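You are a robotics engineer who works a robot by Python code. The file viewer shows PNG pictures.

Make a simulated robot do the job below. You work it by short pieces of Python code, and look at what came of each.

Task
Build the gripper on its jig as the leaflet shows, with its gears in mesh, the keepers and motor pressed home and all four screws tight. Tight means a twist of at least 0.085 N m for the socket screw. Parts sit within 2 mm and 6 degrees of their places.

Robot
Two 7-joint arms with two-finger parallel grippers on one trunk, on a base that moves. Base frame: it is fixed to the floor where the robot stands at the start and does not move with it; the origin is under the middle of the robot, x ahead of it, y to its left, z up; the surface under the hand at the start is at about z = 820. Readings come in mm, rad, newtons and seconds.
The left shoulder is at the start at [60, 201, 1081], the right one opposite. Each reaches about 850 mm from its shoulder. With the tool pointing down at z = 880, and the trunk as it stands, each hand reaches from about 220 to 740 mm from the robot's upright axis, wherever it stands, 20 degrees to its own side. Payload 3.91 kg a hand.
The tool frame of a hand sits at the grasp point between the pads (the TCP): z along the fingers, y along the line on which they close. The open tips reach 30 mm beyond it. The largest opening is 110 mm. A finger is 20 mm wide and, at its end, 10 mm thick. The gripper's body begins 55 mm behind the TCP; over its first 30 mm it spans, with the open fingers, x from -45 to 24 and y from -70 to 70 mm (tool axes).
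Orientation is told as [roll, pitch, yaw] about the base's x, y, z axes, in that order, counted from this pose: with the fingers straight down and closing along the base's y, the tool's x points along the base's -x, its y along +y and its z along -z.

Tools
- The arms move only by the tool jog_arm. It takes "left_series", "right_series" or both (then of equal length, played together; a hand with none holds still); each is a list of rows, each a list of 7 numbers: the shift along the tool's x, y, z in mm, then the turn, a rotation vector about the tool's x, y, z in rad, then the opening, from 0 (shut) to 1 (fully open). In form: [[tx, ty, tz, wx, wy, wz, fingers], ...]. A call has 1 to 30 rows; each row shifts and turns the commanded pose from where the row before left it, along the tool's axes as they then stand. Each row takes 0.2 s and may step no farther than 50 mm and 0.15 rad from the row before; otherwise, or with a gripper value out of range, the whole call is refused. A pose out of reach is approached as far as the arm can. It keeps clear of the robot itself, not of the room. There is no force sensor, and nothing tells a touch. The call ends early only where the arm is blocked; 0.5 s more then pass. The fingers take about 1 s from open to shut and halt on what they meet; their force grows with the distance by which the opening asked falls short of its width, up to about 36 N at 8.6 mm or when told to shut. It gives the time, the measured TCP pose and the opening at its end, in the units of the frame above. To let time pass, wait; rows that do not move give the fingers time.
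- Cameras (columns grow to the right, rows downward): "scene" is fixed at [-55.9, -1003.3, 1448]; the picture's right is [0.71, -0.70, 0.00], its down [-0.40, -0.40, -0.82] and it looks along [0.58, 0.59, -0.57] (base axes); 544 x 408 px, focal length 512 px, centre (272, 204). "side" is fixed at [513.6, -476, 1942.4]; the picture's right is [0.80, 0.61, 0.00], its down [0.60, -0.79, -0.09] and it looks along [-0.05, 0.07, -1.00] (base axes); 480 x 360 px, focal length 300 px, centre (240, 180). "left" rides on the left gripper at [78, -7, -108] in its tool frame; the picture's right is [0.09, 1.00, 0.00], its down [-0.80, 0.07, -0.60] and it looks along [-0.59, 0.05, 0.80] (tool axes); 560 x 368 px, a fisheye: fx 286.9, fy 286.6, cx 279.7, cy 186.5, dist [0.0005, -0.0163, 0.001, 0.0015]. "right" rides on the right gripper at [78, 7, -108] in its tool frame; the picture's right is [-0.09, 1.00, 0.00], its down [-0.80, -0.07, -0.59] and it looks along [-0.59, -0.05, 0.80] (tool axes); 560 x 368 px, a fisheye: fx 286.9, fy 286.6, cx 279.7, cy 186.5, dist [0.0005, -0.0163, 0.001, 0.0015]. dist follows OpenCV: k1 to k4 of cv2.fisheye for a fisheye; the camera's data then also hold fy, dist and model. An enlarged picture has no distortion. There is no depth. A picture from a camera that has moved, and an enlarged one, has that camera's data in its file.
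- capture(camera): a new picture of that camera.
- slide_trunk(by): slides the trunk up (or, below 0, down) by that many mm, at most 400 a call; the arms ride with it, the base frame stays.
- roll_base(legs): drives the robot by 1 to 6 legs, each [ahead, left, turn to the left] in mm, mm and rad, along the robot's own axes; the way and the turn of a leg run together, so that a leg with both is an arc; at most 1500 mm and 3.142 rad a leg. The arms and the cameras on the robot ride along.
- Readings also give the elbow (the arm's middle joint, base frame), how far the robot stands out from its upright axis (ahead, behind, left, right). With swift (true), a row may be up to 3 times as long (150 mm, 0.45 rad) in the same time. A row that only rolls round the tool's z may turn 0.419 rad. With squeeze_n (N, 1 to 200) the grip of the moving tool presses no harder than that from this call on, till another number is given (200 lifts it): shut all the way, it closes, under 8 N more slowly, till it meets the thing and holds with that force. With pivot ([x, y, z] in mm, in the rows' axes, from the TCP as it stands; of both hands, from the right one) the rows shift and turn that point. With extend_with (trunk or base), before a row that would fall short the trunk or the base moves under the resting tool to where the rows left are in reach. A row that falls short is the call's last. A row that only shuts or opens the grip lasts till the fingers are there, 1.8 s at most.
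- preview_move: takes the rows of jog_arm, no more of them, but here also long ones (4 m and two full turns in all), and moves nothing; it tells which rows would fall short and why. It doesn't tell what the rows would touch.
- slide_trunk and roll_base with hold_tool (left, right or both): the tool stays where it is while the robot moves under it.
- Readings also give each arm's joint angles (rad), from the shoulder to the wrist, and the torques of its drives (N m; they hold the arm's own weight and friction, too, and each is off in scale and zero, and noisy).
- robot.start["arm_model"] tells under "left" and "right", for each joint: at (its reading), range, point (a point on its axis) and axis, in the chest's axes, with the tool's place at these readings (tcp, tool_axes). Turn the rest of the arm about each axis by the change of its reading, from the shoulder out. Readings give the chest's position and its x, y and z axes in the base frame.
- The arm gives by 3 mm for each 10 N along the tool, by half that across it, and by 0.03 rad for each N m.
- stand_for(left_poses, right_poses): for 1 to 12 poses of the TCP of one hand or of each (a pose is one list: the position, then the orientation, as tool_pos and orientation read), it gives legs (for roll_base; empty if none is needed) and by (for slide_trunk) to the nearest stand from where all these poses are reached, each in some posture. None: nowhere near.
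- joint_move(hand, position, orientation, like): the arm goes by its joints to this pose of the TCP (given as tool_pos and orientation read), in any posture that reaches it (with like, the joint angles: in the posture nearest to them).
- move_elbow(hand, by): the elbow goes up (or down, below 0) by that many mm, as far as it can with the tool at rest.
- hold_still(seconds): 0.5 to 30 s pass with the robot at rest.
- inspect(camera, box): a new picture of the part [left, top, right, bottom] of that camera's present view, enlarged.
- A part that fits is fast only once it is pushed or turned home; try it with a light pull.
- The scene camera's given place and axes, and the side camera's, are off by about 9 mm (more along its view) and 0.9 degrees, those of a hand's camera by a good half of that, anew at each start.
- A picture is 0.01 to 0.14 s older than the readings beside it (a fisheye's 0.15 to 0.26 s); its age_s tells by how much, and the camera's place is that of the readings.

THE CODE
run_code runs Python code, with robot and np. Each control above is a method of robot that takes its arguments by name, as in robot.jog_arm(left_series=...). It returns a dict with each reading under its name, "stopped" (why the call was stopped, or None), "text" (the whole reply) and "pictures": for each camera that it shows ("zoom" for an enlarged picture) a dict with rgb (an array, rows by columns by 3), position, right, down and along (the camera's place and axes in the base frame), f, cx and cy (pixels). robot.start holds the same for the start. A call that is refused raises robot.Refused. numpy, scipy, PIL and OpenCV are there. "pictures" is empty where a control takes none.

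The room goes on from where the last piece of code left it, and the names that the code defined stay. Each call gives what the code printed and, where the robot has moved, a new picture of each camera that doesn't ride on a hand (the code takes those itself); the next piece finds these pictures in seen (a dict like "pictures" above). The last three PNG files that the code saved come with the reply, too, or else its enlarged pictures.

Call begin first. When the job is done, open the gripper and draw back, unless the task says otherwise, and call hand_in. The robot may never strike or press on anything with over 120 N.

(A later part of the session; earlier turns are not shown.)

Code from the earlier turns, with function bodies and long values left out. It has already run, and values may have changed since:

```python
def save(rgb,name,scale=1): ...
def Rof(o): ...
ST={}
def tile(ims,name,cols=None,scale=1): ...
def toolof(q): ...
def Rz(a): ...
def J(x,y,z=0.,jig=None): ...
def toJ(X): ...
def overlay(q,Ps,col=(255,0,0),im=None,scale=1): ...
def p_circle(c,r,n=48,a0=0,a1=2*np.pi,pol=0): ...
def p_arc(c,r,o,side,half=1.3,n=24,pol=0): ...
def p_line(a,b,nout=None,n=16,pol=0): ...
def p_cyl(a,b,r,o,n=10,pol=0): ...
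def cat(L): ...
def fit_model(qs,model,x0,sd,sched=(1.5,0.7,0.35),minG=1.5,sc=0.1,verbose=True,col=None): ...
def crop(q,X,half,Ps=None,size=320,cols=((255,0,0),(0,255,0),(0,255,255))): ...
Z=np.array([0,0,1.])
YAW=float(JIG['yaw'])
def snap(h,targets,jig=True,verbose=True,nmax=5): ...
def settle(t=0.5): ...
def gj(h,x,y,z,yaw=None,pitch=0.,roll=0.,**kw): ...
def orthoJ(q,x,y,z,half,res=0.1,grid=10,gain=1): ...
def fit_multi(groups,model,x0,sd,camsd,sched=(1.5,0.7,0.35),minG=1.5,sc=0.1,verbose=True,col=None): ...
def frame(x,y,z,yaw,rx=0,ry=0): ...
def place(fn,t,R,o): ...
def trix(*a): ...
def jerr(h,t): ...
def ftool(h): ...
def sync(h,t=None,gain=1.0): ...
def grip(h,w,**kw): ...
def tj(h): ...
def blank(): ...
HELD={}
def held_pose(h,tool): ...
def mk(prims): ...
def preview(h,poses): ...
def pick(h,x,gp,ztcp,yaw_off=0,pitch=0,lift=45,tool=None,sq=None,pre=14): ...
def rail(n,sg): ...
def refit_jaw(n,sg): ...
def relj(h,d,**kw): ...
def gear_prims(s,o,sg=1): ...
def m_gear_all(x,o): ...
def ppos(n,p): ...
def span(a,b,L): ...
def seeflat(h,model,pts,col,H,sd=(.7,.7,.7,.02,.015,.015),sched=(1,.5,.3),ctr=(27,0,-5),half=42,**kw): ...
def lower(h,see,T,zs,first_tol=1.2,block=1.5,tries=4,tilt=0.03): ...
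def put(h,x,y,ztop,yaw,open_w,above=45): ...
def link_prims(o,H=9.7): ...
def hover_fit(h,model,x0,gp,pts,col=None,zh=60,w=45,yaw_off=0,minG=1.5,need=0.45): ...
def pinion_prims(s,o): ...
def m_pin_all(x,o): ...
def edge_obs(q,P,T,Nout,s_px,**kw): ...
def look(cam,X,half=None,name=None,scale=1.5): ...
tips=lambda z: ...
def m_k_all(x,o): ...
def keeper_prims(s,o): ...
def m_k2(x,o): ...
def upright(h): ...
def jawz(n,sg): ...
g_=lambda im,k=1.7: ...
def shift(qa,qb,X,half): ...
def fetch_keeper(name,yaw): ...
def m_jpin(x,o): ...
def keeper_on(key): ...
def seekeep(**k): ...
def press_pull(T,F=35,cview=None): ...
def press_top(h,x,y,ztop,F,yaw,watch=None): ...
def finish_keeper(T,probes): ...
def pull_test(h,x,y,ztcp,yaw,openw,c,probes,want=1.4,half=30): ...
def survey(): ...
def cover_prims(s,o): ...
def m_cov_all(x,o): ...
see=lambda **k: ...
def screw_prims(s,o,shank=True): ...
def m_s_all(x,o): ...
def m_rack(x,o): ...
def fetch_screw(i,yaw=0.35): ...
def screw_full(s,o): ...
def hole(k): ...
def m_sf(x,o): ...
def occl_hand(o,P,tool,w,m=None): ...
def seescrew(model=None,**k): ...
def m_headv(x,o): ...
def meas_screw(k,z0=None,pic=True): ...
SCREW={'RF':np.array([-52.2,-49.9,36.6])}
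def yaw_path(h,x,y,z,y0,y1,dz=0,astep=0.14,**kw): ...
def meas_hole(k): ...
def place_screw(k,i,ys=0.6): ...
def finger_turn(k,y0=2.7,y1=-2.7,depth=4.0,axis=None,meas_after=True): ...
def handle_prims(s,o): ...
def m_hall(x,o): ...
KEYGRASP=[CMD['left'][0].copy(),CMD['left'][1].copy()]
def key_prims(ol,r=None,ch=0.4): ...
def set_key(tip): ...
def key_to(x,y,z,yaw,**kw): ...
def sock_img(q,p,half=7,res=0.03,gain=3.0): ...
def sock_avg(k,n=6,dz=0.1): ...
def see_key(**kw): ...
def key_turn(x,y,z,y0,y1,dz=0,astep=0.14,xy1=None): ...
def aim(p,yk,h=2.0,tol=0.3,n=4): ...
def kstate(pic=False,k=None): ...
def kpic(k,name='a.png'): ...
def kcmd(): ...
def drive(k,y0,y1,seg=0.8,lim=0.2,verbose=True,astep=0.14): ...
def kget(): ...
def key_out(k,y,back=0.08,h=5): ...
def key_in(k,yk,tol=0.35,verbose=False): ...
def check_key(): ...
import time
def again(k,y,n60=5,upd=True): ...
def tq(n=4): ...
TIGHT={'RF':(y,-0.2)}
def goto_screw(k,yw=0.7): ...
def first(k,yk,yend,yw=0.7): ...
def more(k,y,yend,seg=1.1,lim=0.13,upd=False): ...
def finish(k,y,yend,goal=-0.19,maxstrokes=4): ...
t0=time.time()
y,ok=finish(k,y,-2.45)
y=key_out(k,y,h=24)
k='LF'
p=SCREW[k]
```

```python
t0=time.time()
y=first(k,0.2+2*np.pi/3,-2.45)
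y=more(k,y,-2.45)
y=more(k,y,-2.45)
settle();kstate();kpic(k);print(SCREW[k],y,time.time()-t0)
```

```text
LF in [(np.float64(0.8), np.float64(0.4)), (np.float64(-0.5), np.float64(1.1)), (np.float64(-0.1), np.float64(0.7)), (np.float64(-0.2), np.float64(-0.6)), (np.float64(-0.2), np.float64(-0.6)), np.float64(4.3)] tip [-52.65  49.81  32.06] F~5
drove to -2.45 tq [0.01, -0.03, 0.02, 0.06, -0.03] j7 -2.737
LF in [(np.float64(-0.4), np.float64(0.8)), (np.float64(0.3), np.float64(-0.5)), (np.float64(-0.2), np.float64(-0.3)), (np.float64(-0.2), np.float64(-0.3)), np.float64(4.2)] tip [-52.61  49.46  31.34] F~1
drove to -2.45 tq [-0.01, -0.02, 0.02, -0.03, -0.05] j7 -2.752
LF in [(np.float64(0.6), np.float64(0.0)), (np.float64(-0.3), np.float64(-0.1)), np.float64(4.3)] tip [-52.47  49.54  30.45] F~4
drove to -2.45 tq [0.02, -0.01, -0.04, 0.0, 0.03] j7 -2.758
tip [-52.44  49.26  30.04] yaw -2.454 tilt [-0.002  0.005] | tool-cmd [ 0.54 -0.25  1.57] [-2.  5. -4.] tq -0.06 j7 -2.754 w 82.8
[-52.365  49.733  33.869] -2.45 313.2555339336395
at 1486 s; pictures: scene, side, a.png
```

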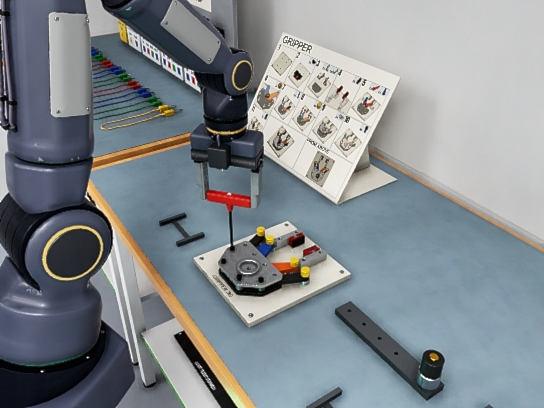

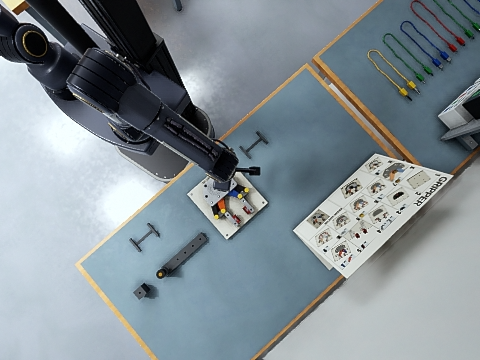

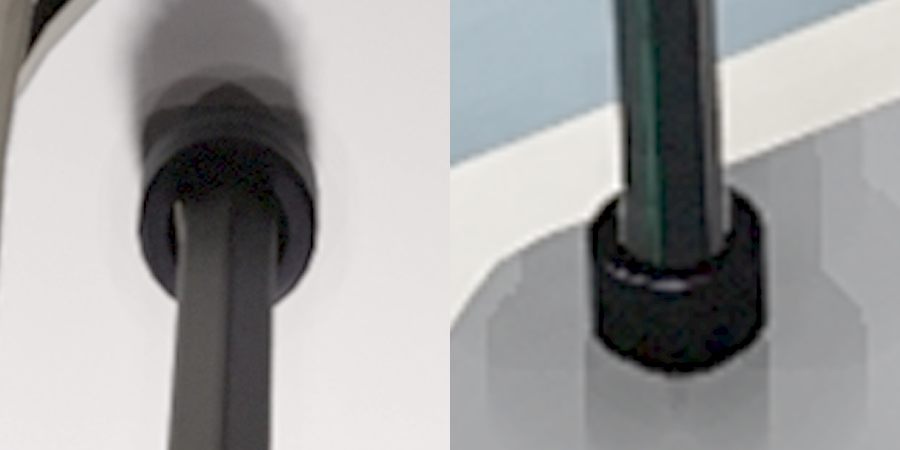

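```python
t0=time.time()
y,ok=finish(k,y,-2.45);kstate();kpic(k);print(SCREW[k],y,ok,time.time()-t0)
```

```text
LF in [(np.float64(0.0), np.float64(-0.8)), (np.float64(0.2), np.float64(0.2)), np.float64(4.2)] tip [-52.56  49.62  29.66] F~6
drove to -2.45 tq [0.01, 0.05, 0.01, -0.06, 0.05] j7 -2.742
LF in [(np.float64(-1.1), np.float64(-0.4)), (np.float64(0.5), np.float64(0.9)), (np.float64(0.1), np.float64(0.1)), np.float64(3.9)] tip [-52.39  49.34  29.1 ] F~5
drove to -2.45 tq [0.02, -0.01, -0.04, -0.01, -0.07, -0.03, -0.05, 0.02, 0.0, -0.03, -0.01, 0.0] j7 -2.78
LF in [(np.float64(0.5), np.float64(0.4)), (np.float64(0.6), np.float64(0.4)), (np.float64(-0.5), np.float64(-0.3)), (np.float64(0.5), np.float64(0.1)), (np.float64(0.1), np.float64(0.3)), np.float64(4.0)] tip [-52.35  49.3   28.11] F~5
drove to 1.13 tq [0.07, 0.05, -0.04, -0.16] j7 0.747
  yaw 1.13 tq -0.140 z 31.87
  yaw 0.73 tq -0.173 z 31.81
  yaw 0.48 tq -0.213 z 31.77
tip [-52.35  50.03  27.95] yaw 0.475 tilt [-0.002  0.001] | tool-cmd [0.19 0.5  1.7 ] [-2.  1. -1.] tq -0.18 j7 0.122 w 82.8
[-52.365  49.733  31.768] 0.47598775598298854 True 406.54259610176086
at 1573 s; pictures: scene, side, a.png
```

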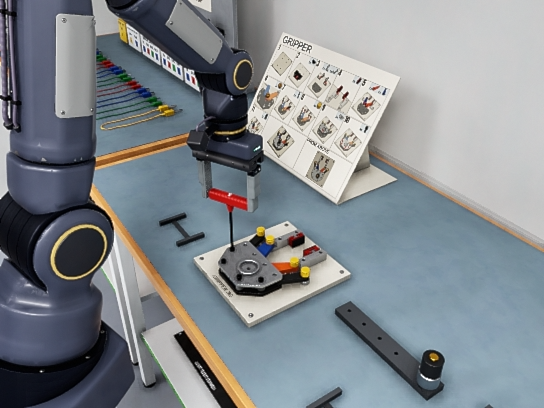

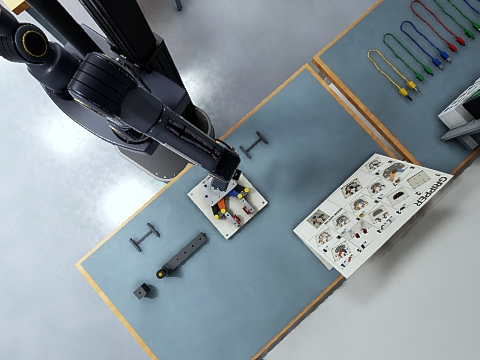

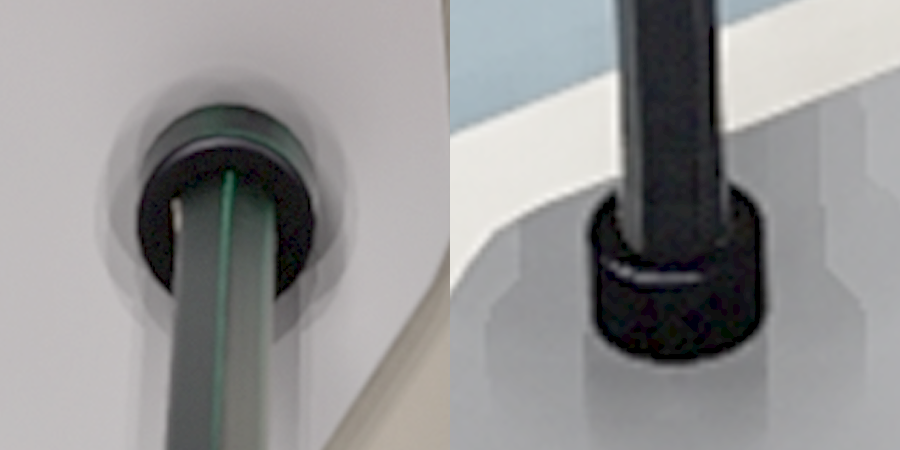

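```python
y=key_out(k,y,h=24);settle()
k='RB';SCREW[k][:2]=hole(k)[:2]+[0,0.5];ang=goto_screw(k);tip=check_key()
p=SCREW[k];print(preview('left',[(p[0],p[1],190,yy) for yy in(1.8,2.75,1.5,0,-1.5,-2.65)])[:400])
```

```text
RB head [-83.08 -27.76  35.93] [(52, 0.69), (52, 0.75)]
RB corner angle 0.236 score 0.57 [-0.5 -0.1]
j7 0.59 yaw 0.7
key [-83.461 -27.258  61.44    0.691  -0.002   0.001] in tool [ -1.58   0.55 133.93] [(70, 0.84), (75, 0.79)] tool-cmd [-0.29  0.54  0.45] [-0.7 -0.  -5.3]
every row is in reach
at 1579 s; pictures: scene, side, a.png
```

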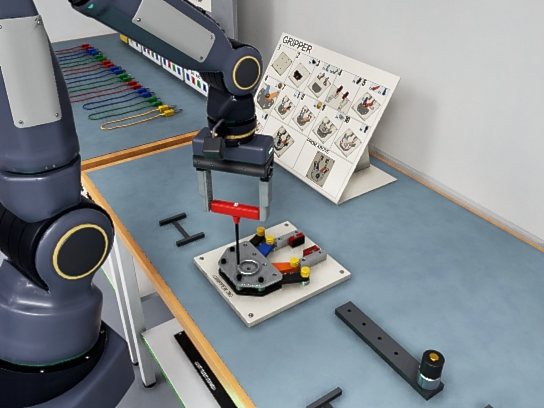

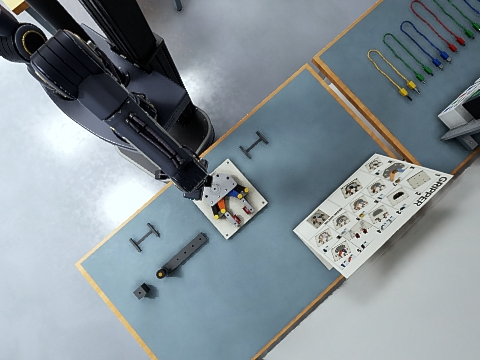

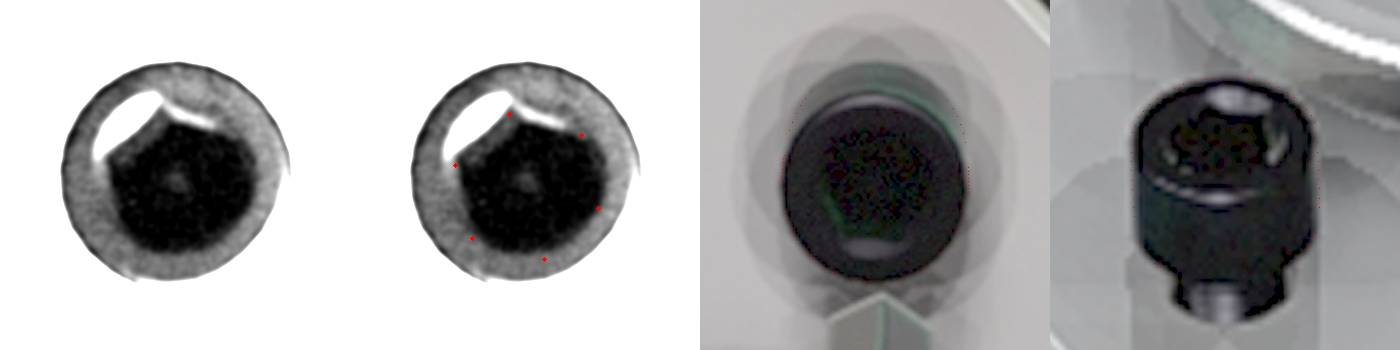

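```python
t0=time.time();SCREW[k][2]=36.15;SCREW[k][:2]=[-82.95,-27.75]
y=first(k,0.225+2*np.pi/3,-2.62)
y=more(k,y,-2.62)
y=more(k,y,-2.62)
settle();kstate();kpic(k);print(SCREW[k],y,time.time()-t0)
```

```text
RB in [(np.float64(0.7), np.float64(0.9)), (np.float64(0.6), np.float64(0.1)), (np.float64(-0.0), np.float64(0.1)), np.float64(4.1)] tip [-83.46 -27.88  32.03] F~5
drove to -2.62 tq [0.01, 0.01, 0.03, 0.04, -0.07] j7 -2.473
RB in [(np.float64(-0.2), np.float64(0.2)), np.float64(4.0)] tip [-83.55 -27.92  31.38] F~3
drove to -2.62 tq [0.01, 0.03, 0.02, 0.02, 0.0] j7 -2.456
RB in [(np.float64(0.2), np.float64(0.1)), np.float64(3.5)] tip [-82.87 -28.15  30.97] F~6
drove to -2.62 tq [-0.02, -0.03, -0.01, -0.03, 0.02] j7 -2.457
tip [-82.86 -28.24  30.04] yaw -2.621 tilt [-0.001  0.002] | tool-cmd [ 0.31 -0.29  1.64] [-1.  2. -1.] tq 0.01 j7 -2.443 w 82.8
[-82.95  -27.75   33.653] -2.62 263.6270396709442
at 1644 s; pictures: scene, side, a.png
```

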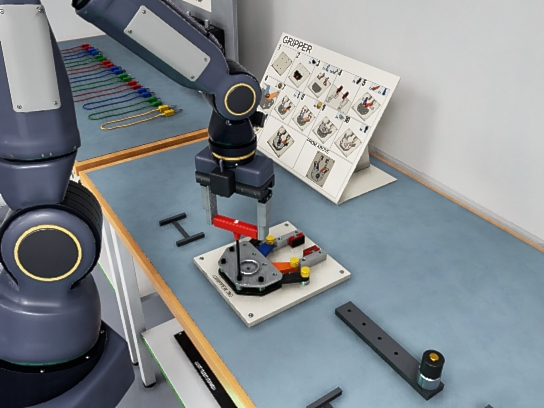

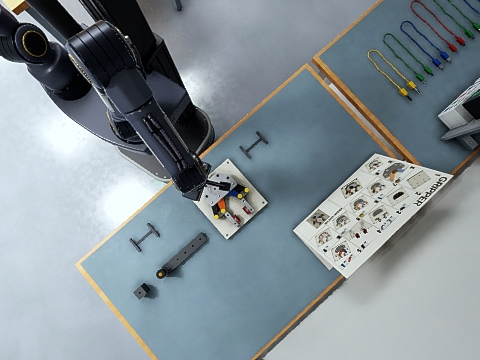

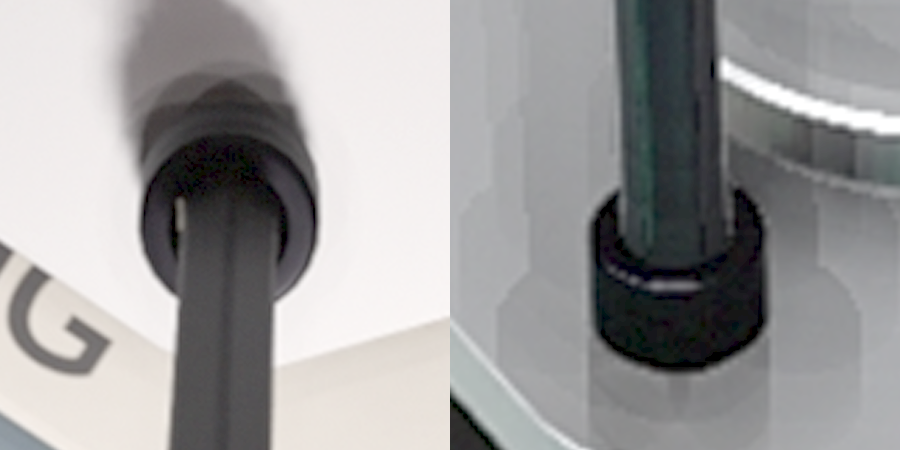

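```python
t0=time.time()
y,ok=finish(k,y,-2.62); kstate(); kpic(k); print(SCREW[k], y, ok, time.time()-t0)
```

```text
RB in [(np.float64(-0.2), np.float64(0.6)), (np.float64(0.2), np.float64(-0.0)), np.float64(3.9)] tip [-82.81 -28.19  29.71] F~7
drove to -2.62 tq [-0.04, 0.03, -0.02, -0.04, -0.05] j7 -2.464
RB in [(np.float64(0.7), np.float64(-0.1)), (np.float64(0.8), np.float64(-0.1)), (np.float64(-0.4), np.float64(-0.2)), (np.float64(-0.3), np.float64(-0.2)), (np.float64(-0.3), np.float64(-0.2)), np.float64(4.2)] tip [-83.24 -28.16  28.63] F~6
drove to -2.62 tq [0.0, -0.01, -0.04, 0.0, 0.01, -0.03, -0.04, 0.03, 0.0, 0.02, -0.04, -0.01] j7 -2.461
RB in [(np.float64(1.0), np.float64(-0.2)), (np.float64(0.5), np.float64(-0.3)), (np.float64(-0.1), np.float64(0.5)), (np.float64(-0.7), np.float64(0.5)), (np.float64(-0.1), np.float64(-0.5)), np.float64(4.1)] tip [-83.02 -28.23  27.88] F~7
drove to 0.96 tq [-0.06, 0.0, -0.07, -0.22] j7 0.897
  yaw 0.96 tq -0.190 z 31.65
  yaw 0.82 tq -0.180 z 31.63
  yaw 0.62 tq -0.250 z 31.60
tip [-83.46 -27.42  27.91] yaw 0.627 tilt [0.002 0.001] | tool-cmd [-0.33  0.09  2.55] [2. 1. 4.] tq -0.27 j7 0.593 w 82.8
[-82.95  -27.75   31.602] 0.6226544226496556 True 423.9369661808014
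at 1735 s; pictures: scene, side, a.png
```

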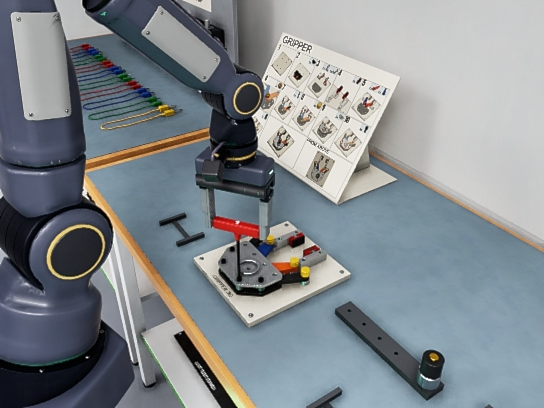

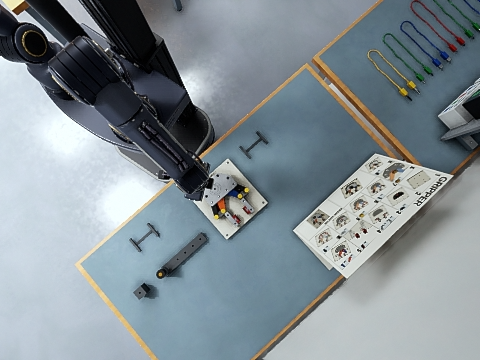

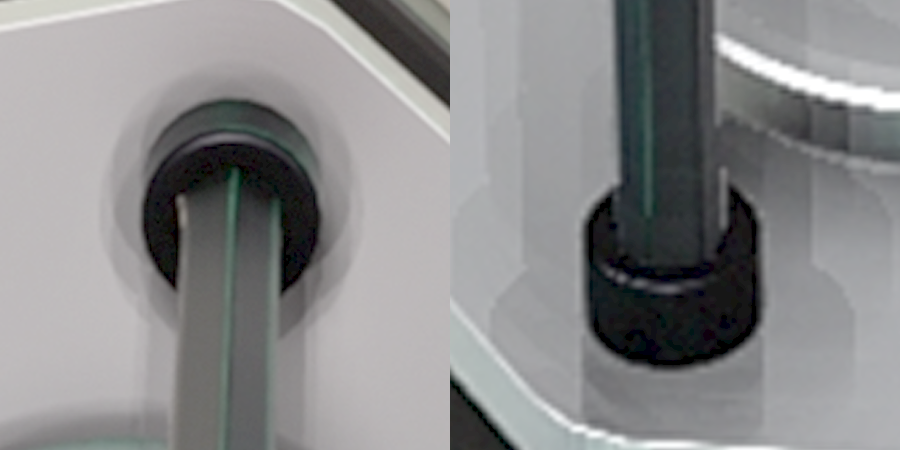

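```python
y=key_out(k,y,h=24);settle();print(TIGHT)
for k in['RF','LB','LF']:
    y0=TIGHT[k][0];p=SCREW[k];yk=y0+0.14
    key_to(p[0],p[1],56,yk,step=20);settle();meas_screw(k,pic=False);sync('left',toolof(meas_screw.qs[0]),0.6)
    assert key_in(k,yk);print('  rest tq %.3f'%tq(3));y=yk
    for i in range(6):
        y=drive(k,y,y-(0.12 if i==0 else 0.06),seg=0.2,lim=1,verbose=False);t=tq(4);print('  yaw-y0 %.2f tq %.3f'%(y-y0,t))
        if t<-0.19:break
    TIGHT[k]=(y,t);y=key_out(k,y,h=24)
settle();blank()
```

```text
{'RF': (0.7199387799149418, -0.2), 'LB': (0.7759877559829883, np.float64(-0.2025)), 'LF': (np.float64(0.47598775598298854), np.float64(-0.21250000000000002)), 'RB': (np.float64(0.6226544226496556), np.float64(-0.25))}
RF head [-52.38 -50.04  31.67] [(51, 0.69), (52, 1.0)]
RF in [(np.float64(-0.5), np.float64(-0.2)), (np.float64(0.4), np.float64(0.0)), (np.float64(0.4), np.float64(0.0)), (np.float64(0.0), np.float64(-0.0)), np.float64(3.9)] tip [-52.75 -49.77  27.78] F~3
  rest tq -0.030
  yaw-y0 0.02 tq -0.225
LB head [-82.46  27.97  31.95] [(52, 0.69), (52, 0.92)]
LB in [(np.float64(0.5), np.float64(-0.7)), (np.float64(0.3), np.float64(-0.6)), (np.float64(-0.2), np.float64(-0.5)), (np.float64(-0.2), np.float64(0.5)), (np.float64(-0.2), np.float64(0.4)), np.float64(4.2)] tip [-82.59  28.03  27.74] F~1
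  rest tq -0.017
  yaw-y0 0.02 tq -0.088
  yaw-y0 -0.04 tq -0.200
LF head [-52.37  49.74  32.23] [(52, 0.77), (52, 0.88)]
LF in [(np.float64(0.3), np.float64(0.1)), (np.float64(0.3), np.float64(0.1)), np.float64(4.5)] tip [-52.4   49.97  27.76] F~2
  rest tq 0.000
  yaw-y0 0.02 tq -0.058
  yaw-y0 -0.04 tq -0.263
at 1786 s; pictures: scene, side, a.png
```

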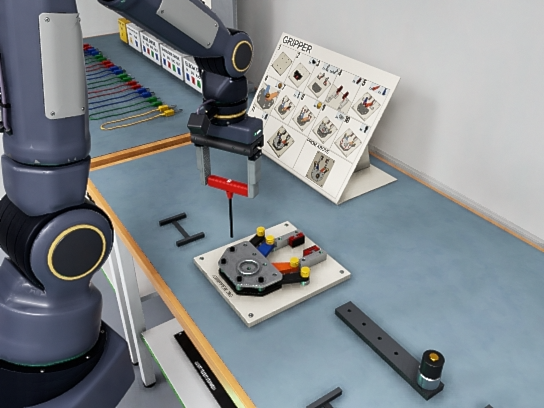

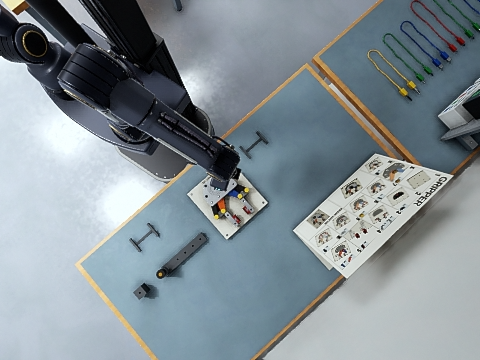

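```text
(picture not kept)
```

```python
tip=check_key();set_key([-1.8,0.7,134.0])
c=kcmd();key_to(c[0],c[1],110,c[3],step=20)
print(preview('left',[(0,-200,244,-0.5),(46,-439,244,-1.57),(46,-439,125,-1.57)])[:200])
key_to(0,-200,110,-0.5);key_to(46.3,-438.8,110,-1.571);settle();sync('left')
key_to(46.3,-438.8,55,-1.571,step=15);settle()
qs=snap('left',[J(46.3,-438.8,34.5)],jig=False);q=qs[0]
def m_blockhole(x,o): return cat([p_circle(J(x[0],x[1],x[2]),x[3],40,pol=1)])
xh=fit_model(qs,m_blockhole,[46.3,-438.8,34.5,3.7],[3,3,.01,1],sched=(3,1.5,.6,.3))
print('tip',held_pose('left',toolof(q)).round(3))
tile([g_(overlay(q,m_blockhole(xh,q['o'])[0],(255,0,0)),1.5),orthoJ(q,46.3,-438.8,34.5,25,0.09,gain=1.6)],'a.png')
```

```text
key [-51.627  49.914  56.23    0.508   0.002   0.001] in tool [ -1.63   0.52 133.66] [(70, 0.93), (75, 0.83)] tool-cmd [ 0.57  0.05 -0.51] [ 2.9 -0.8 -3.3]
every row is in reach
fit [  46.77  -440.397   34.5      3.39 ] sd [0.024 0.027 0.01  0.018] | n,inl: [(38, 0.95)]
tip [  46.736 -438.989   56.981   -1.571   -0.005   -0.002]
at 1794 s; pictures: scene, side, a.png
```

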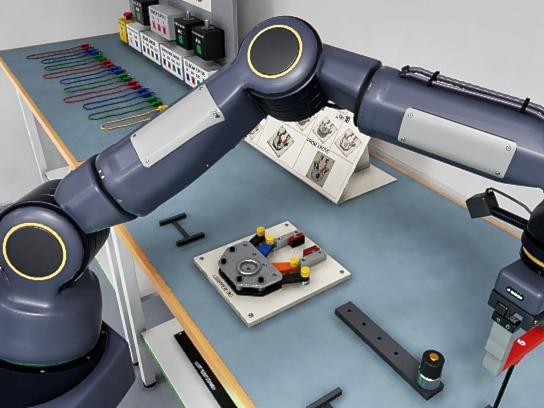

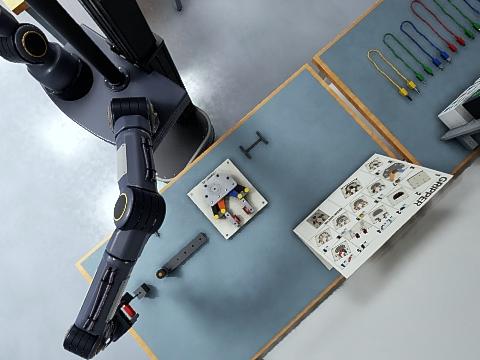

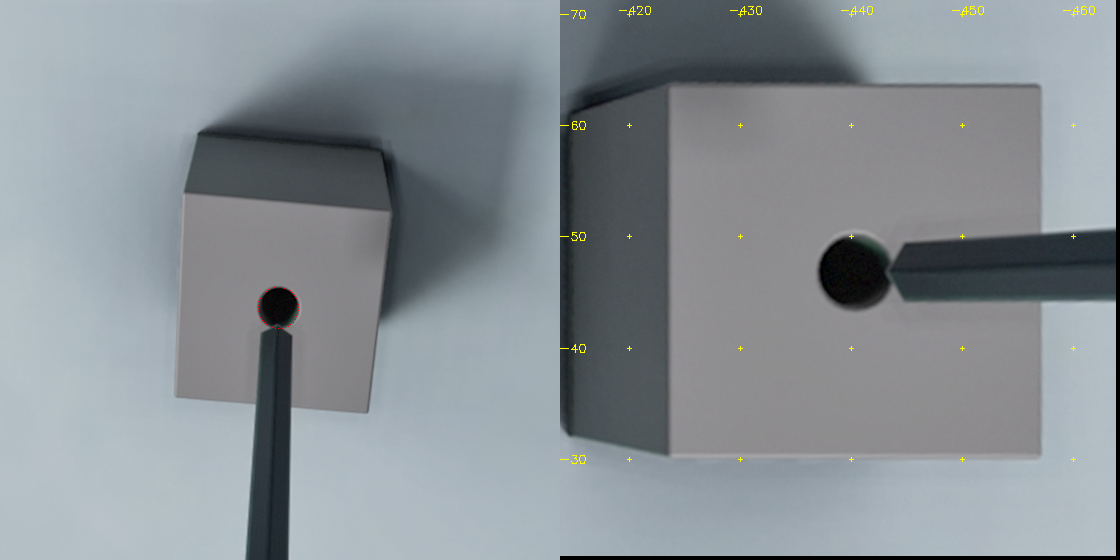

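```python
def m_block(x,o):
    t,R=frame(x[0],x[1],x[2],0);h=x[4]/2;C=[t+R@np.array(c) for c in[(h,h,0),(-h,h,0),(-h,-h,0),(h,-h,0)]]
    return cat([p_circle(t,x[3],30,pol=1)]+[p_line(C[i]+(C[(i+1)%4]-C[i])*.1,C[i]+(C[(i+1)%4]-C[i])*.9,(C[i]+C[(i+1)%4]-2*t)/2/h,14) for i in range(4)])
qa=qs[0];V=[qa]
key_to(46.5,-440,62,-1.571)
key_turn(46.5,-440,62,-1.571,0.0);settle();V+=snap('left',[J(46.5,-440,34.5)],jig=False)
key_turn(46.5,-440,62,0.0,1.0);settle();V+=snap('left',[J(46.5,-440,34.5)],jig=False)
key_turn(46.5,-440,62,1.0,-1.571);settle();V+=snap('left',[J(46.5,-440,34.5)],jig=False)
for q in V: print(fit_model([q],m_block,[46.7,-440.3,34.5,3.4,33.4],[3,3,.01,1,1],sched=(3,1.5,.6,.3),verbose=False))
xb=fit_model(V,m_block,[46.7,-440.3,34.5,3.4,33.4],[3,3,5,1,1],sched=(3,1.5,1.))
tile([g_(crop(q,J(*xb[:3]),28,m_block(xb,q['o'])[0],350),1.5) for q in V],'a.png')
```

```text
[  46.794 -440.4     34.5      3.388   33.53 ]
[  46.779 -439.743   34.5      3.353   33.599]
[  45.041 -439.587   34.5      3.338   33.176]
[  46.383 -439.571   34.5      3.386   33.552]
fit [  46.717 -439.768   35.477    3.337   33.283] sd [0.032 0.03  0.126 0.037 0.051] | n,inl: [(83, 0.13), (83, 0.51), (58, 0.24), (83, 0.25)]
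at 1805 s; pictures: scene, side, a.png
```

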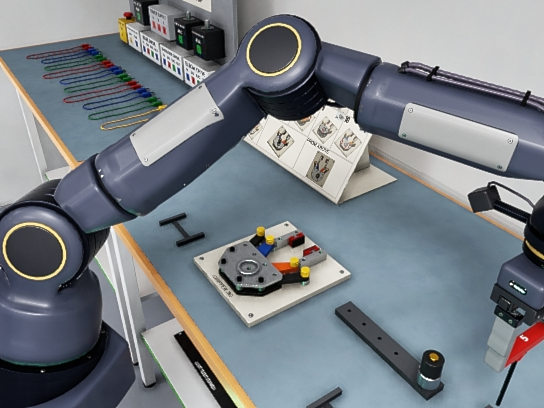

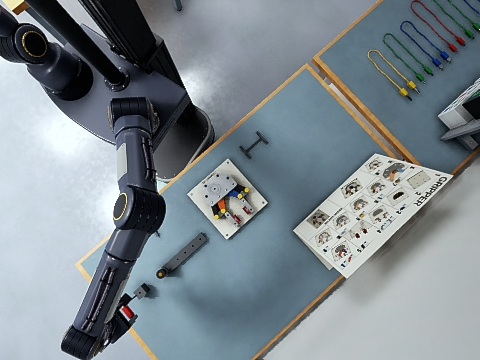

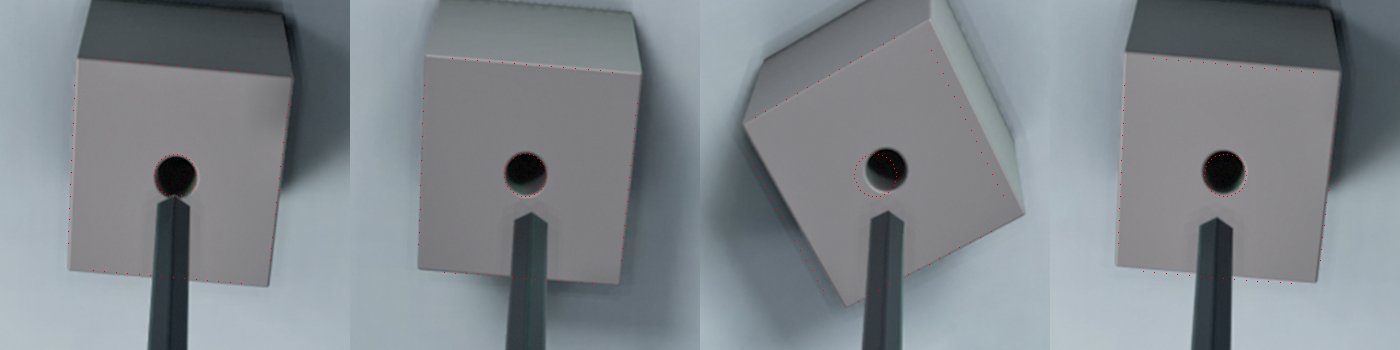

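```python
def see_block():
    q=snap('left',[J(46.5,-440,35)],jig=False)[0];xb=fit_model([q],m_block,[46.6,-439.8,35,3.36,33.4],[3,3,.01,.02,.3],sched=(2,1,.5,.3),verbose=False)
    tl=toolof(q);x=held_pose('left',tl);d=xb[:2]-x[:2];see_block.q=q;see_block.tool=tl
    print('hole-tip',d.round(2),'tip z %.1f'%x[2],'size %.2f'%xb[4],'tool-cmd',jerr('left',tl)[0].round(2));return d,x
sync('left',gain=0.7);key_to(46.6,-439.8,38.5,-1.571,step=8);settle();d,x=see_block()
for i in range(5):
    if np.hypot(*d)<0.35:break
    relj('left',np.r_[d*0.7,0]);settle();d,x=see_block()
relj('left',[0,0,-7],step=1.4);settle();d,x=see_block()
save(g_(crop(see_block.q,J(46.5,-440,35),14,None,500),1.6),'a.png')
```

```text
hole-tip [-0.52 -0.01] tip z 38.2 size 33.48 tool-cmd [-0.    0.96 -0.29]
hole-tip [0.41 1.2 ] tip z 37.8 size 33.47 tool-cmd [-1.05 -0.02 -0.68]
hole-tip [-0.07 -0.39] tip z 38.4 size 33.49 tool-cmd [-0.92 -0.6  -0.07]
hole-tip [-0.91  0.58] tip z 38.1 size 33.43 tool-cmd [ 0.51 -0.64 -0.45]
hole-tip [0.1  0.04] tip z 39.6 size 33.58 tool-cmd [-0.29 -1.8   1.1 ]
hole-tip [0.15 0.05] tip z 31.7 size 33.29 tool-cmd [ 1.02 -0.41  0.22]
at 1813 s; pictures: scene, side, a.png
```

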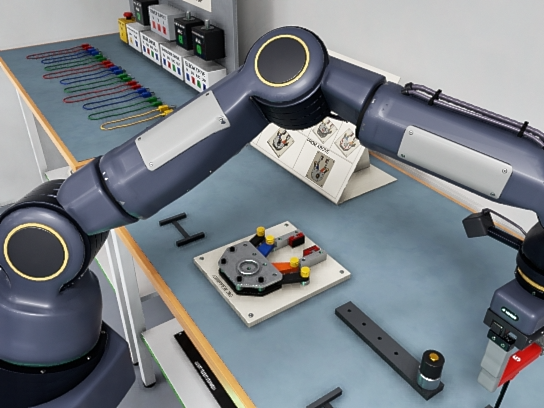

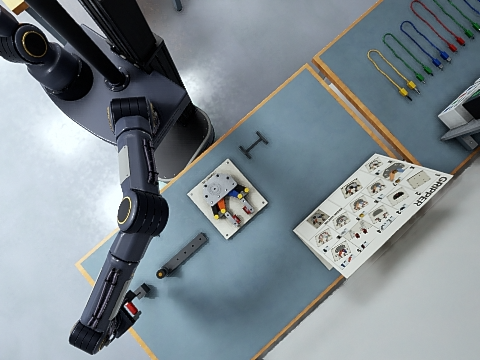

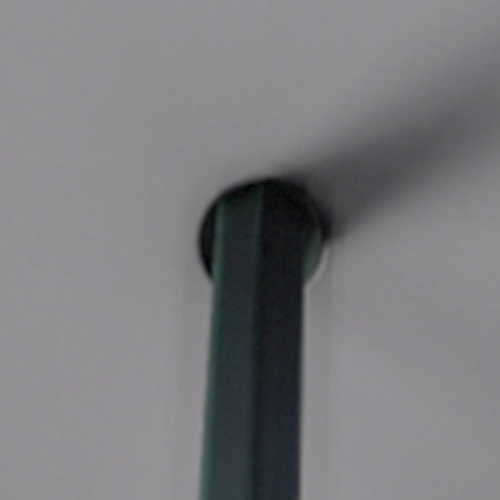

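```python
for dz in(-8,-14,-12):
    relj('left',[0,0,dz],step=3);settle();d,x=see_block();assert jerr('left',see_block.tool)[0][2]<2.5
relj('left',[0,0,-8.8-x[2]],step=1.5);settle();d,x=see_block();print(tj('left'),toJ(KEYGRASP[0]))
q=robot.capture(camera='left')['pictures']['left'];save(q['rgb'],'a.png',1.6)
```

```text
hole-tip [0.42 0.39] tip z 24.8 size 33.26 tool-cmd [ 0.58 -1.14  1.27]
hole-tip [0.6  0.29] tip z 11.6 size 33.33 tool-cmd [-0.86 -0.26  2.12]
hole-tip [0.49 0.07] tip z -1.4 size 33.34 tool-cmd [0.48 1.18 1.13]
hole-tip [0.52 0.18] tip z -7.9 size 33.30 tool-cmd [ 0.36 -1.29  2.02]
(array([  45.5, -440.4,  125.4]), array([ 0.   ,  0.012, -1.574])) [  46.333 -438.921  123.631]
at 1820 s; pictures: scene, side, a.png
```

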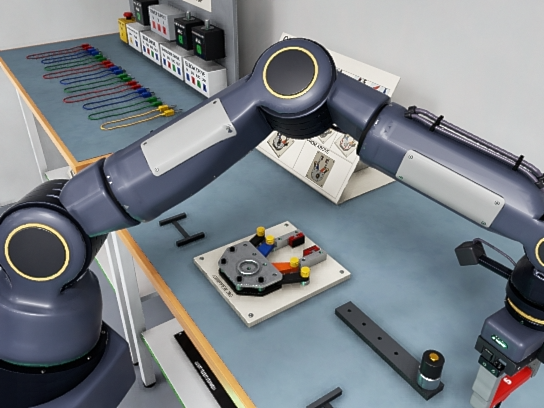

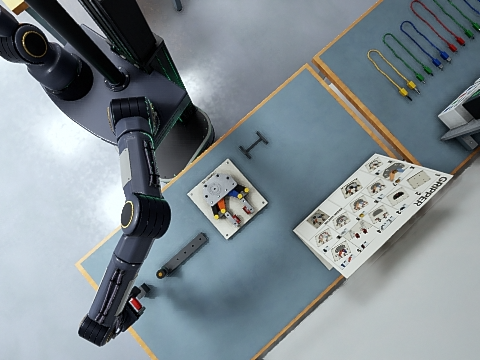

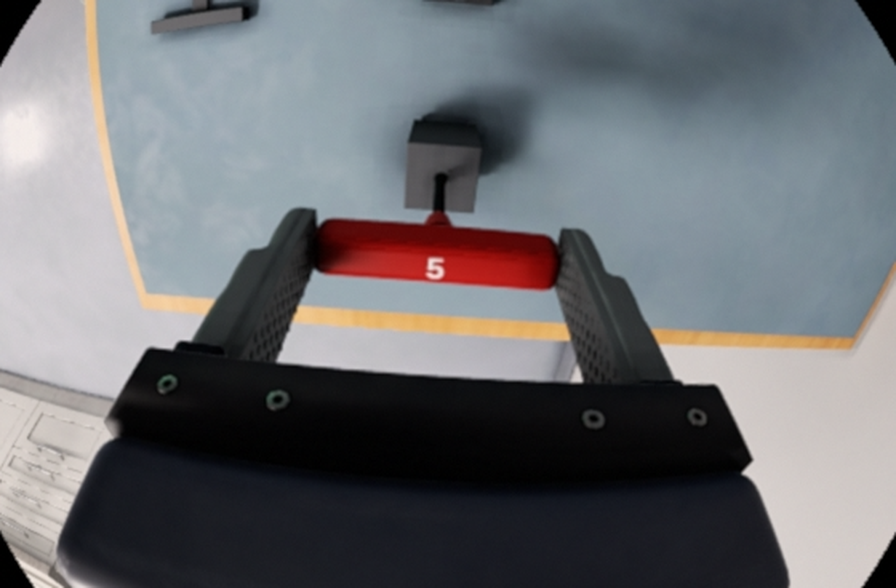

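```python
relj('left',[0,0,-0.6]);grip('left',108);relj('left',[0,0,55],step=14);settle();sync('left')
q0=robot.capture(camera='left')['pictures']['left']
gj('left',45,-330,180,-1.571);gj('left',45,-344,110,0,g=90/110);settle()
qm=snap('left',[(J(45,-344,28),42)],jig=False)[0];qs_=look('scene',J(45,-344,25),40)
tile([q0['rgb'],g_(qm['rgb'],1.4),g_(qs_['rgb'],1.4)],'a.png')
```

```text
at 1829 s; pictures: scene, side, a.png
```

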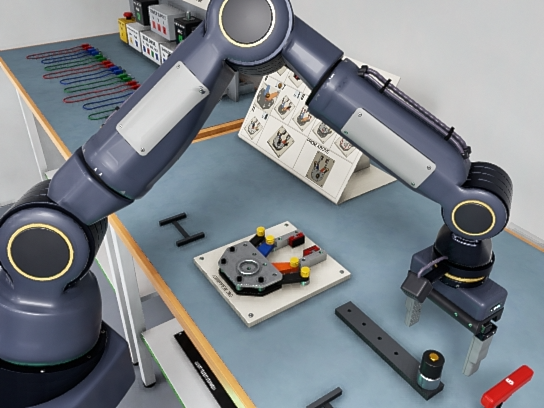

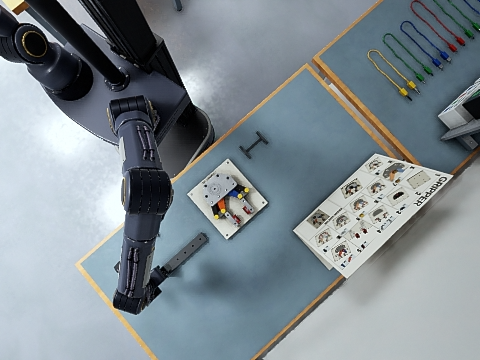

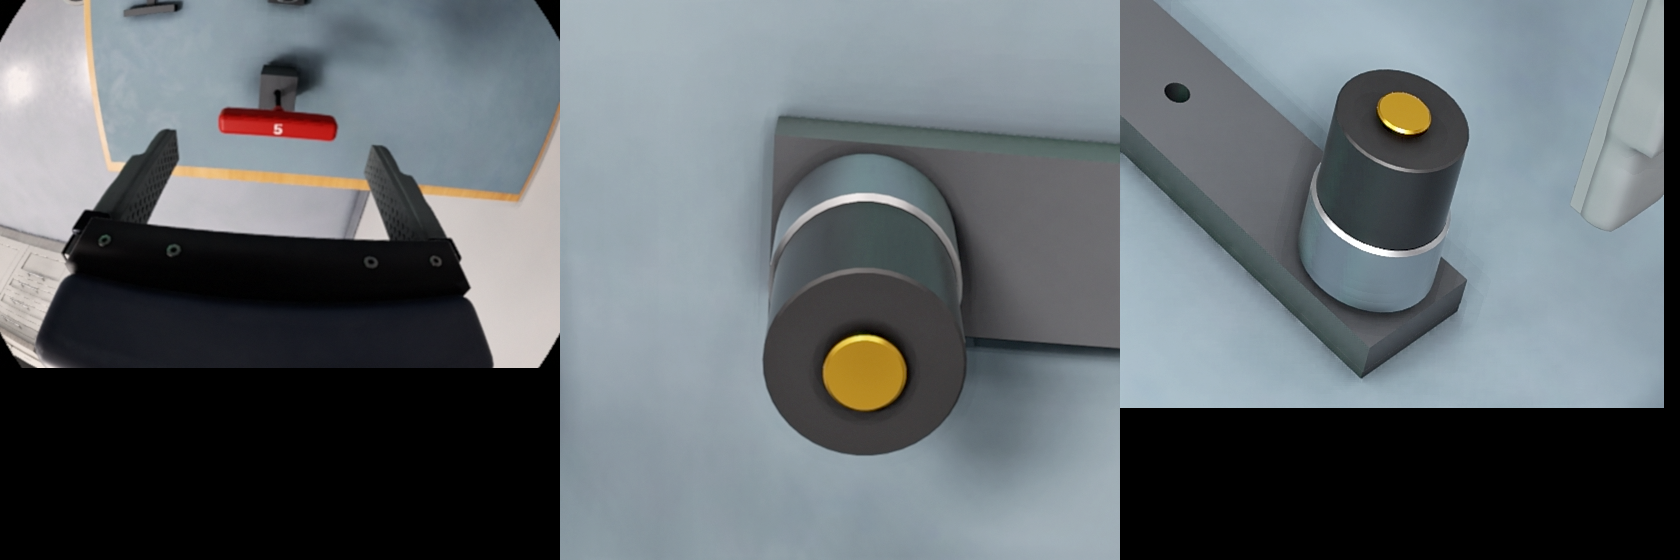

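```python
V=[qm]
gj('left',45,-344,110,0,g=62/110)
for y0,y1 in((0,1.57),(1.57,-1.57)):
    yaw_path('left',45,-344,110,y0,y1);settle();V+=snap('left',[(J(45,-344,28),42)],jig=False)
yaw_path('left',45,-344,110,-1.57,0);settle()
print(trix((qm,865-560,373),(qs_,1404-1120,113)))
def motor_prims(s,o):
    r1,h1,r2,h2,r3,h3=s[:6]
    return cat([p_cyl([0,0,1.5],[0,0,h1-1.5],r1,o,12),p_arc([0,0,0.4],r1-0.05,o,'near',1.2,24),p_cyl([0,0,h1+4],[0,0,h2-1.5],r2,o,12),p_arc([0,0,h2-0.4],r2-0.05,o,'far',1.4,30),p_circle([0,0,h3-0.3],r3,30),p_arc([0,0,h1],r2,o,'near',1.0,16)])
def m_motor_s(x,o): return place(lambda ol:motor_prims(x[3:],ol),*frame(x[0],x[1],x[2],0),o)
X=trix((qm,865-560,373),(qs_,1404-1120,113))[0]
x0=np.array([X[0],X[1],0,16.2,20,14.8,X[2]-2,5.8,X[2]])
xm=fit_model(V+[qs_],m_motor_s,x0,[2,2,1,1,3,1,2,1,2],sched=(3,2,1,.6))
tile([g_(crop(q,J(xm[0],xm[1],26),36,m_motor_s(xm,q['o'])[0],480),1.3) for q in V+[qs_]],'a.png',2)
```

```text
(array([  47.91, -339.4 ,   50.36]), [0.21, 0.21])
fit [  45.738 -340.267    1.011   15.861   21.718   14.908   51.321    5.818   53.135] sd [0.018 0.017 0.07  0.021 0.101 0.024 0.116 0.032 0.105] | n,inl: [(147, 0.16), (148, 0.3), (146, 0.26), (139, 0.45)]
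at 1841 s; pictures: scene, side, a.png
```

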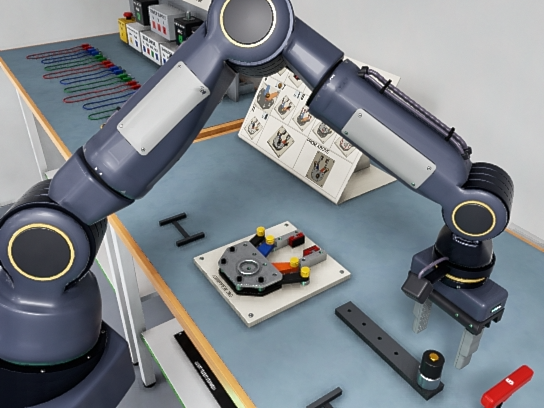

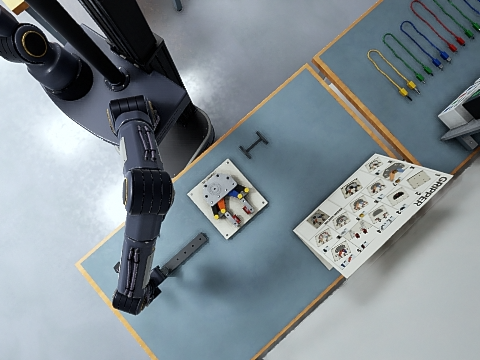

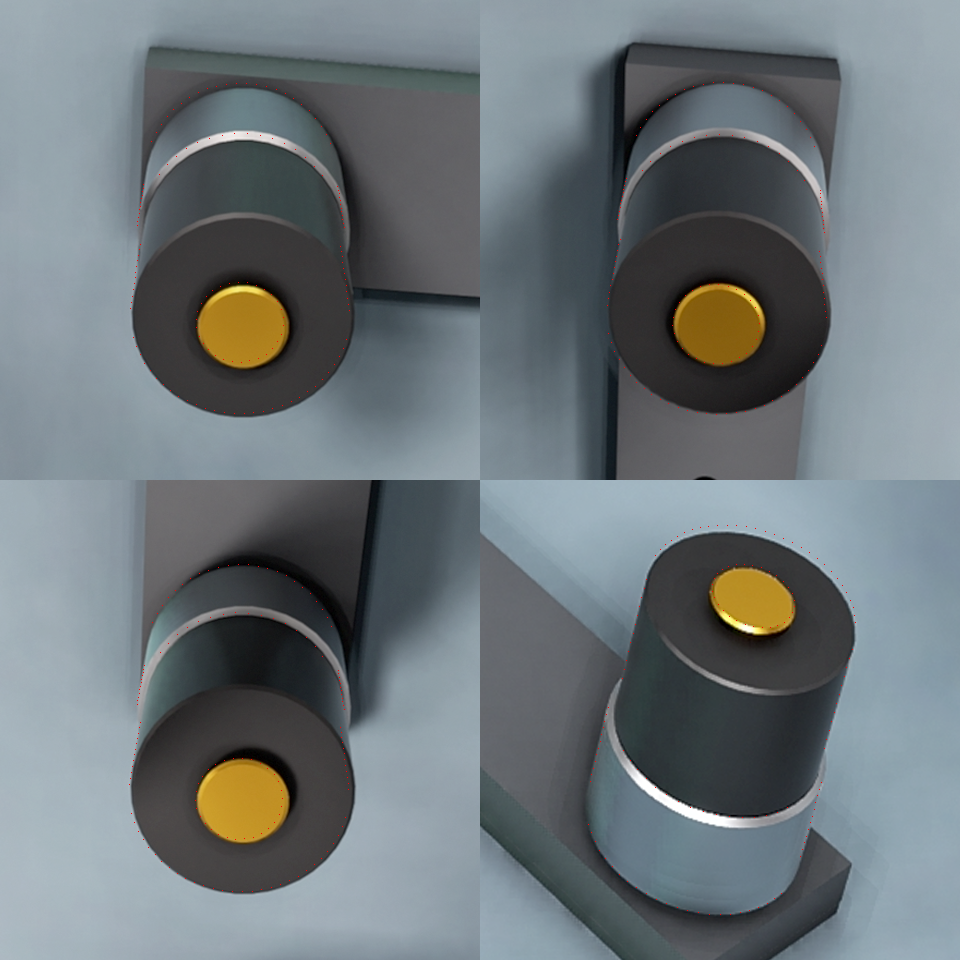

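```python
xm=fit_multi([[q] for q in V+[qs_]],m_motor_s,xm,[2,2,1,1,3,1,2,1,2],0.8,sched=(1.5,.8,.4,.3))
MS=np.array(xm[3:9]);print(MS)
m_motor=mk(lambda ol:motor_prims(MS,ol))
gj('left',xm[0],xm[1],100,0.6,g=52/110);settle();sync('left',gain=0.7)
gj('left',xm[0],xm[1],92,0.6);settle()
v=snap('left',[(J(xm[0],xm[1],28),42)],jig=False)
x=fit_model(v,m_motor,[xm[0],xm[1],xm[2],0.6,0,0],[2,2,.3,1e-4,1e-4,1e-4],sched=(2,1,.5,.3))
tile([g_(crop(v[0],J(x[0],x[1],26),36,m_motor(x,v[0]['o'])[0],480),1.3)],'a.png');MX=x;MT=toolof(v[0])
```

```text
fit [  45.822 -340.081    2.483   16.069   21.72    15.15    49.201    5.995   51.698] 
 sd [0.428 0.403 0.543 0.046 0.138 0.044 0.138 0.026 0.133] 
 cams [-0.4, -0.28, -0.49, 0.54, 0.09, -0.01, -0.45, -0.11, -1.41, 0.29, 0.27, 0.97] n,inl: [(148, 0.74), (148, 0.78), (148, 0.72), (148, 0.74)]
[16.069 21.72  15.15  49.201  5.995 51.698]
fit [  45.742 -339.847    2.532    0.6      0.      -0.   ] sd [0.035 0.028 0.089 0.    0.    0.   ] | n,inl: [(148, 0.8)]
at 1844 s; pictures: scene, side, a.png
```

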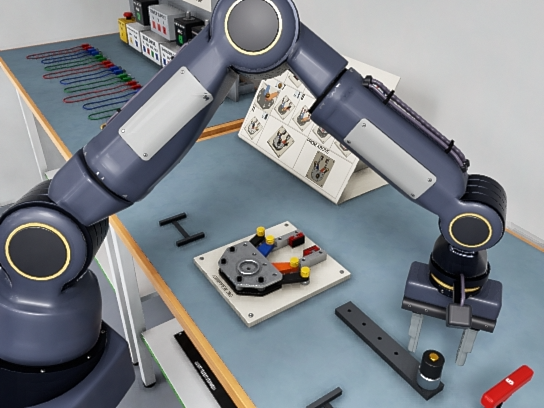

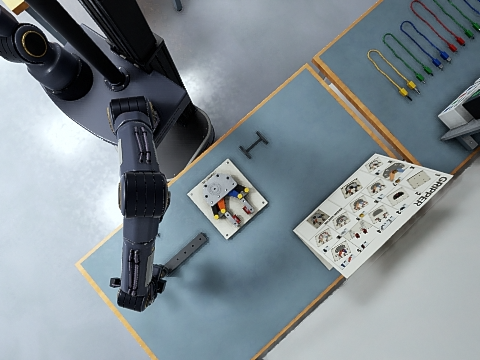

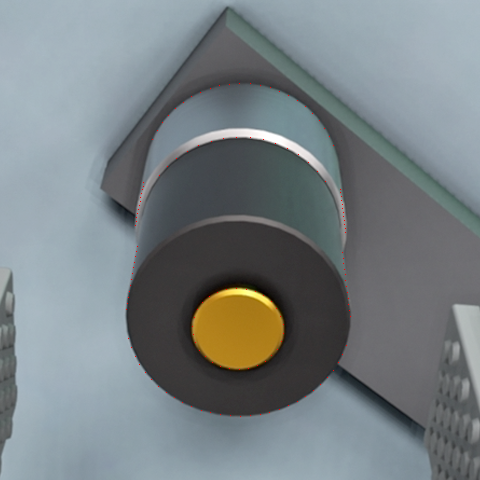

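```python
pick('left',MX,(0,0),58.5,tool=MT,lift=0,pre=16)
relj('left',[0,0,4],step=1.5);settle();print(jerr('left',ftool('left'))[0].round(2))
relj('left',[0,0,16],step=3);settle();print(jerr('left',ftool('left'))[0].round(2),ST['left_width'])
relj('left',[0,0,30],step=10);settle()
tl=ftool('left');t,R=frame(*held_pose('left',tl))
qh=snap('left',[(t+20*Z,45)],jig=False)[0];qs_=look('scene',t+5*Z,45)
tile([g_(qh['rgb'],1.4),g_(qs_['rgb'],1.4)],'a.png');print(HELD['left'])
```

```text
at grasp [ 1.09  0.08 -0.95]
width 29.0 29.0
[-0.61  0.26 -1.03]
[ 0.22  0.03 -0.12] 29.0
(array([ 0.892,  0.562, 55.014]), array([[-1.   ,  0.002,  0.001],
       [ 0.002,  1.   , -0.   ],
       [-0.001, -0.   , -1.   ]]))
at 1854 s; pictures: scene, side, a.png
```

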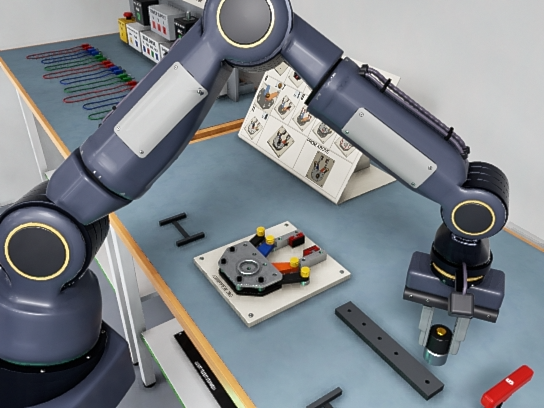

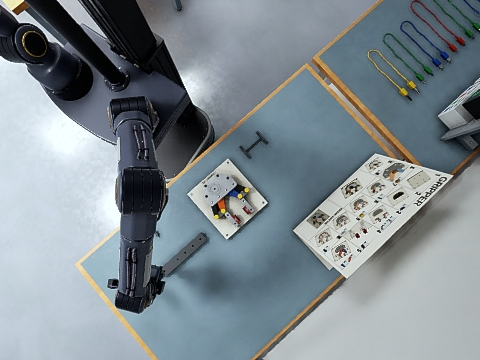

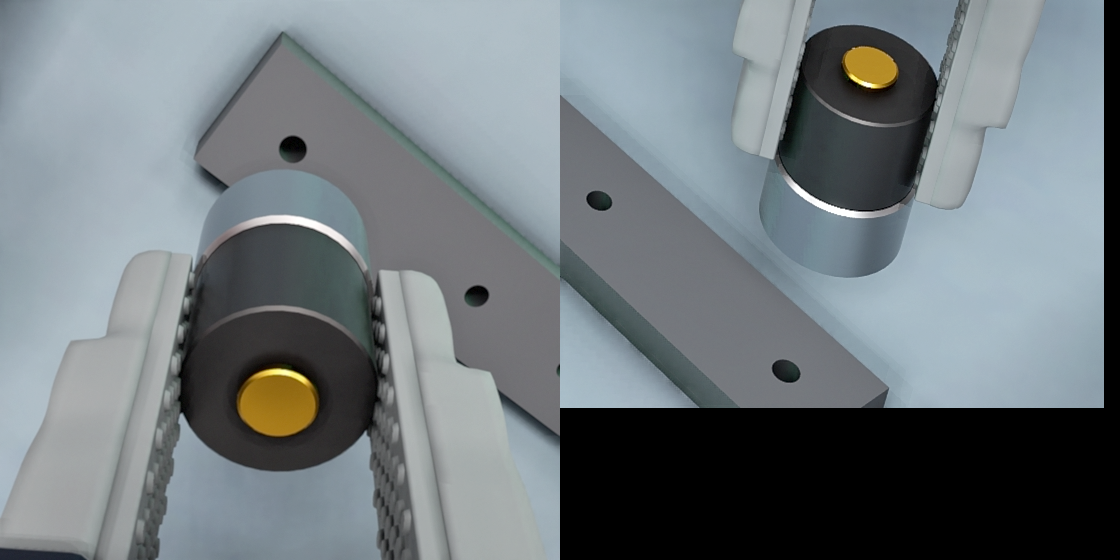

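```python
print(Rof([0,0.7,YAW+0.9])[:,2]@Rz(YAW))
pt=0.75 if (Rof([0,0.7,YAW+0.9])[:,2]@Rz(YAW))[0]<0 else -0.75
print(preview('left',[(0,-170,170,0.9),(0,-170,170,0.9,pt)])[:300])
gj('left',30,-300,170,0.6);gj('left',0,-170,170,0.9);gj('left',0,-170,170,0.9,pt);settle()
tl=ftool('left');t,R=frame(*held_pose('left',tl));qs_=look('scene',t,30);qh=snap('left',[(t+R@[0,0,20.],45)],jig=False)[0]
save(g_(crop(qs_,t,30,None,800),1.3),'a.png')
```

```text
[-0.4   -0.505 -0.765]
every row is in reach
at 1859 s; pictures: scene, side, a.png
```

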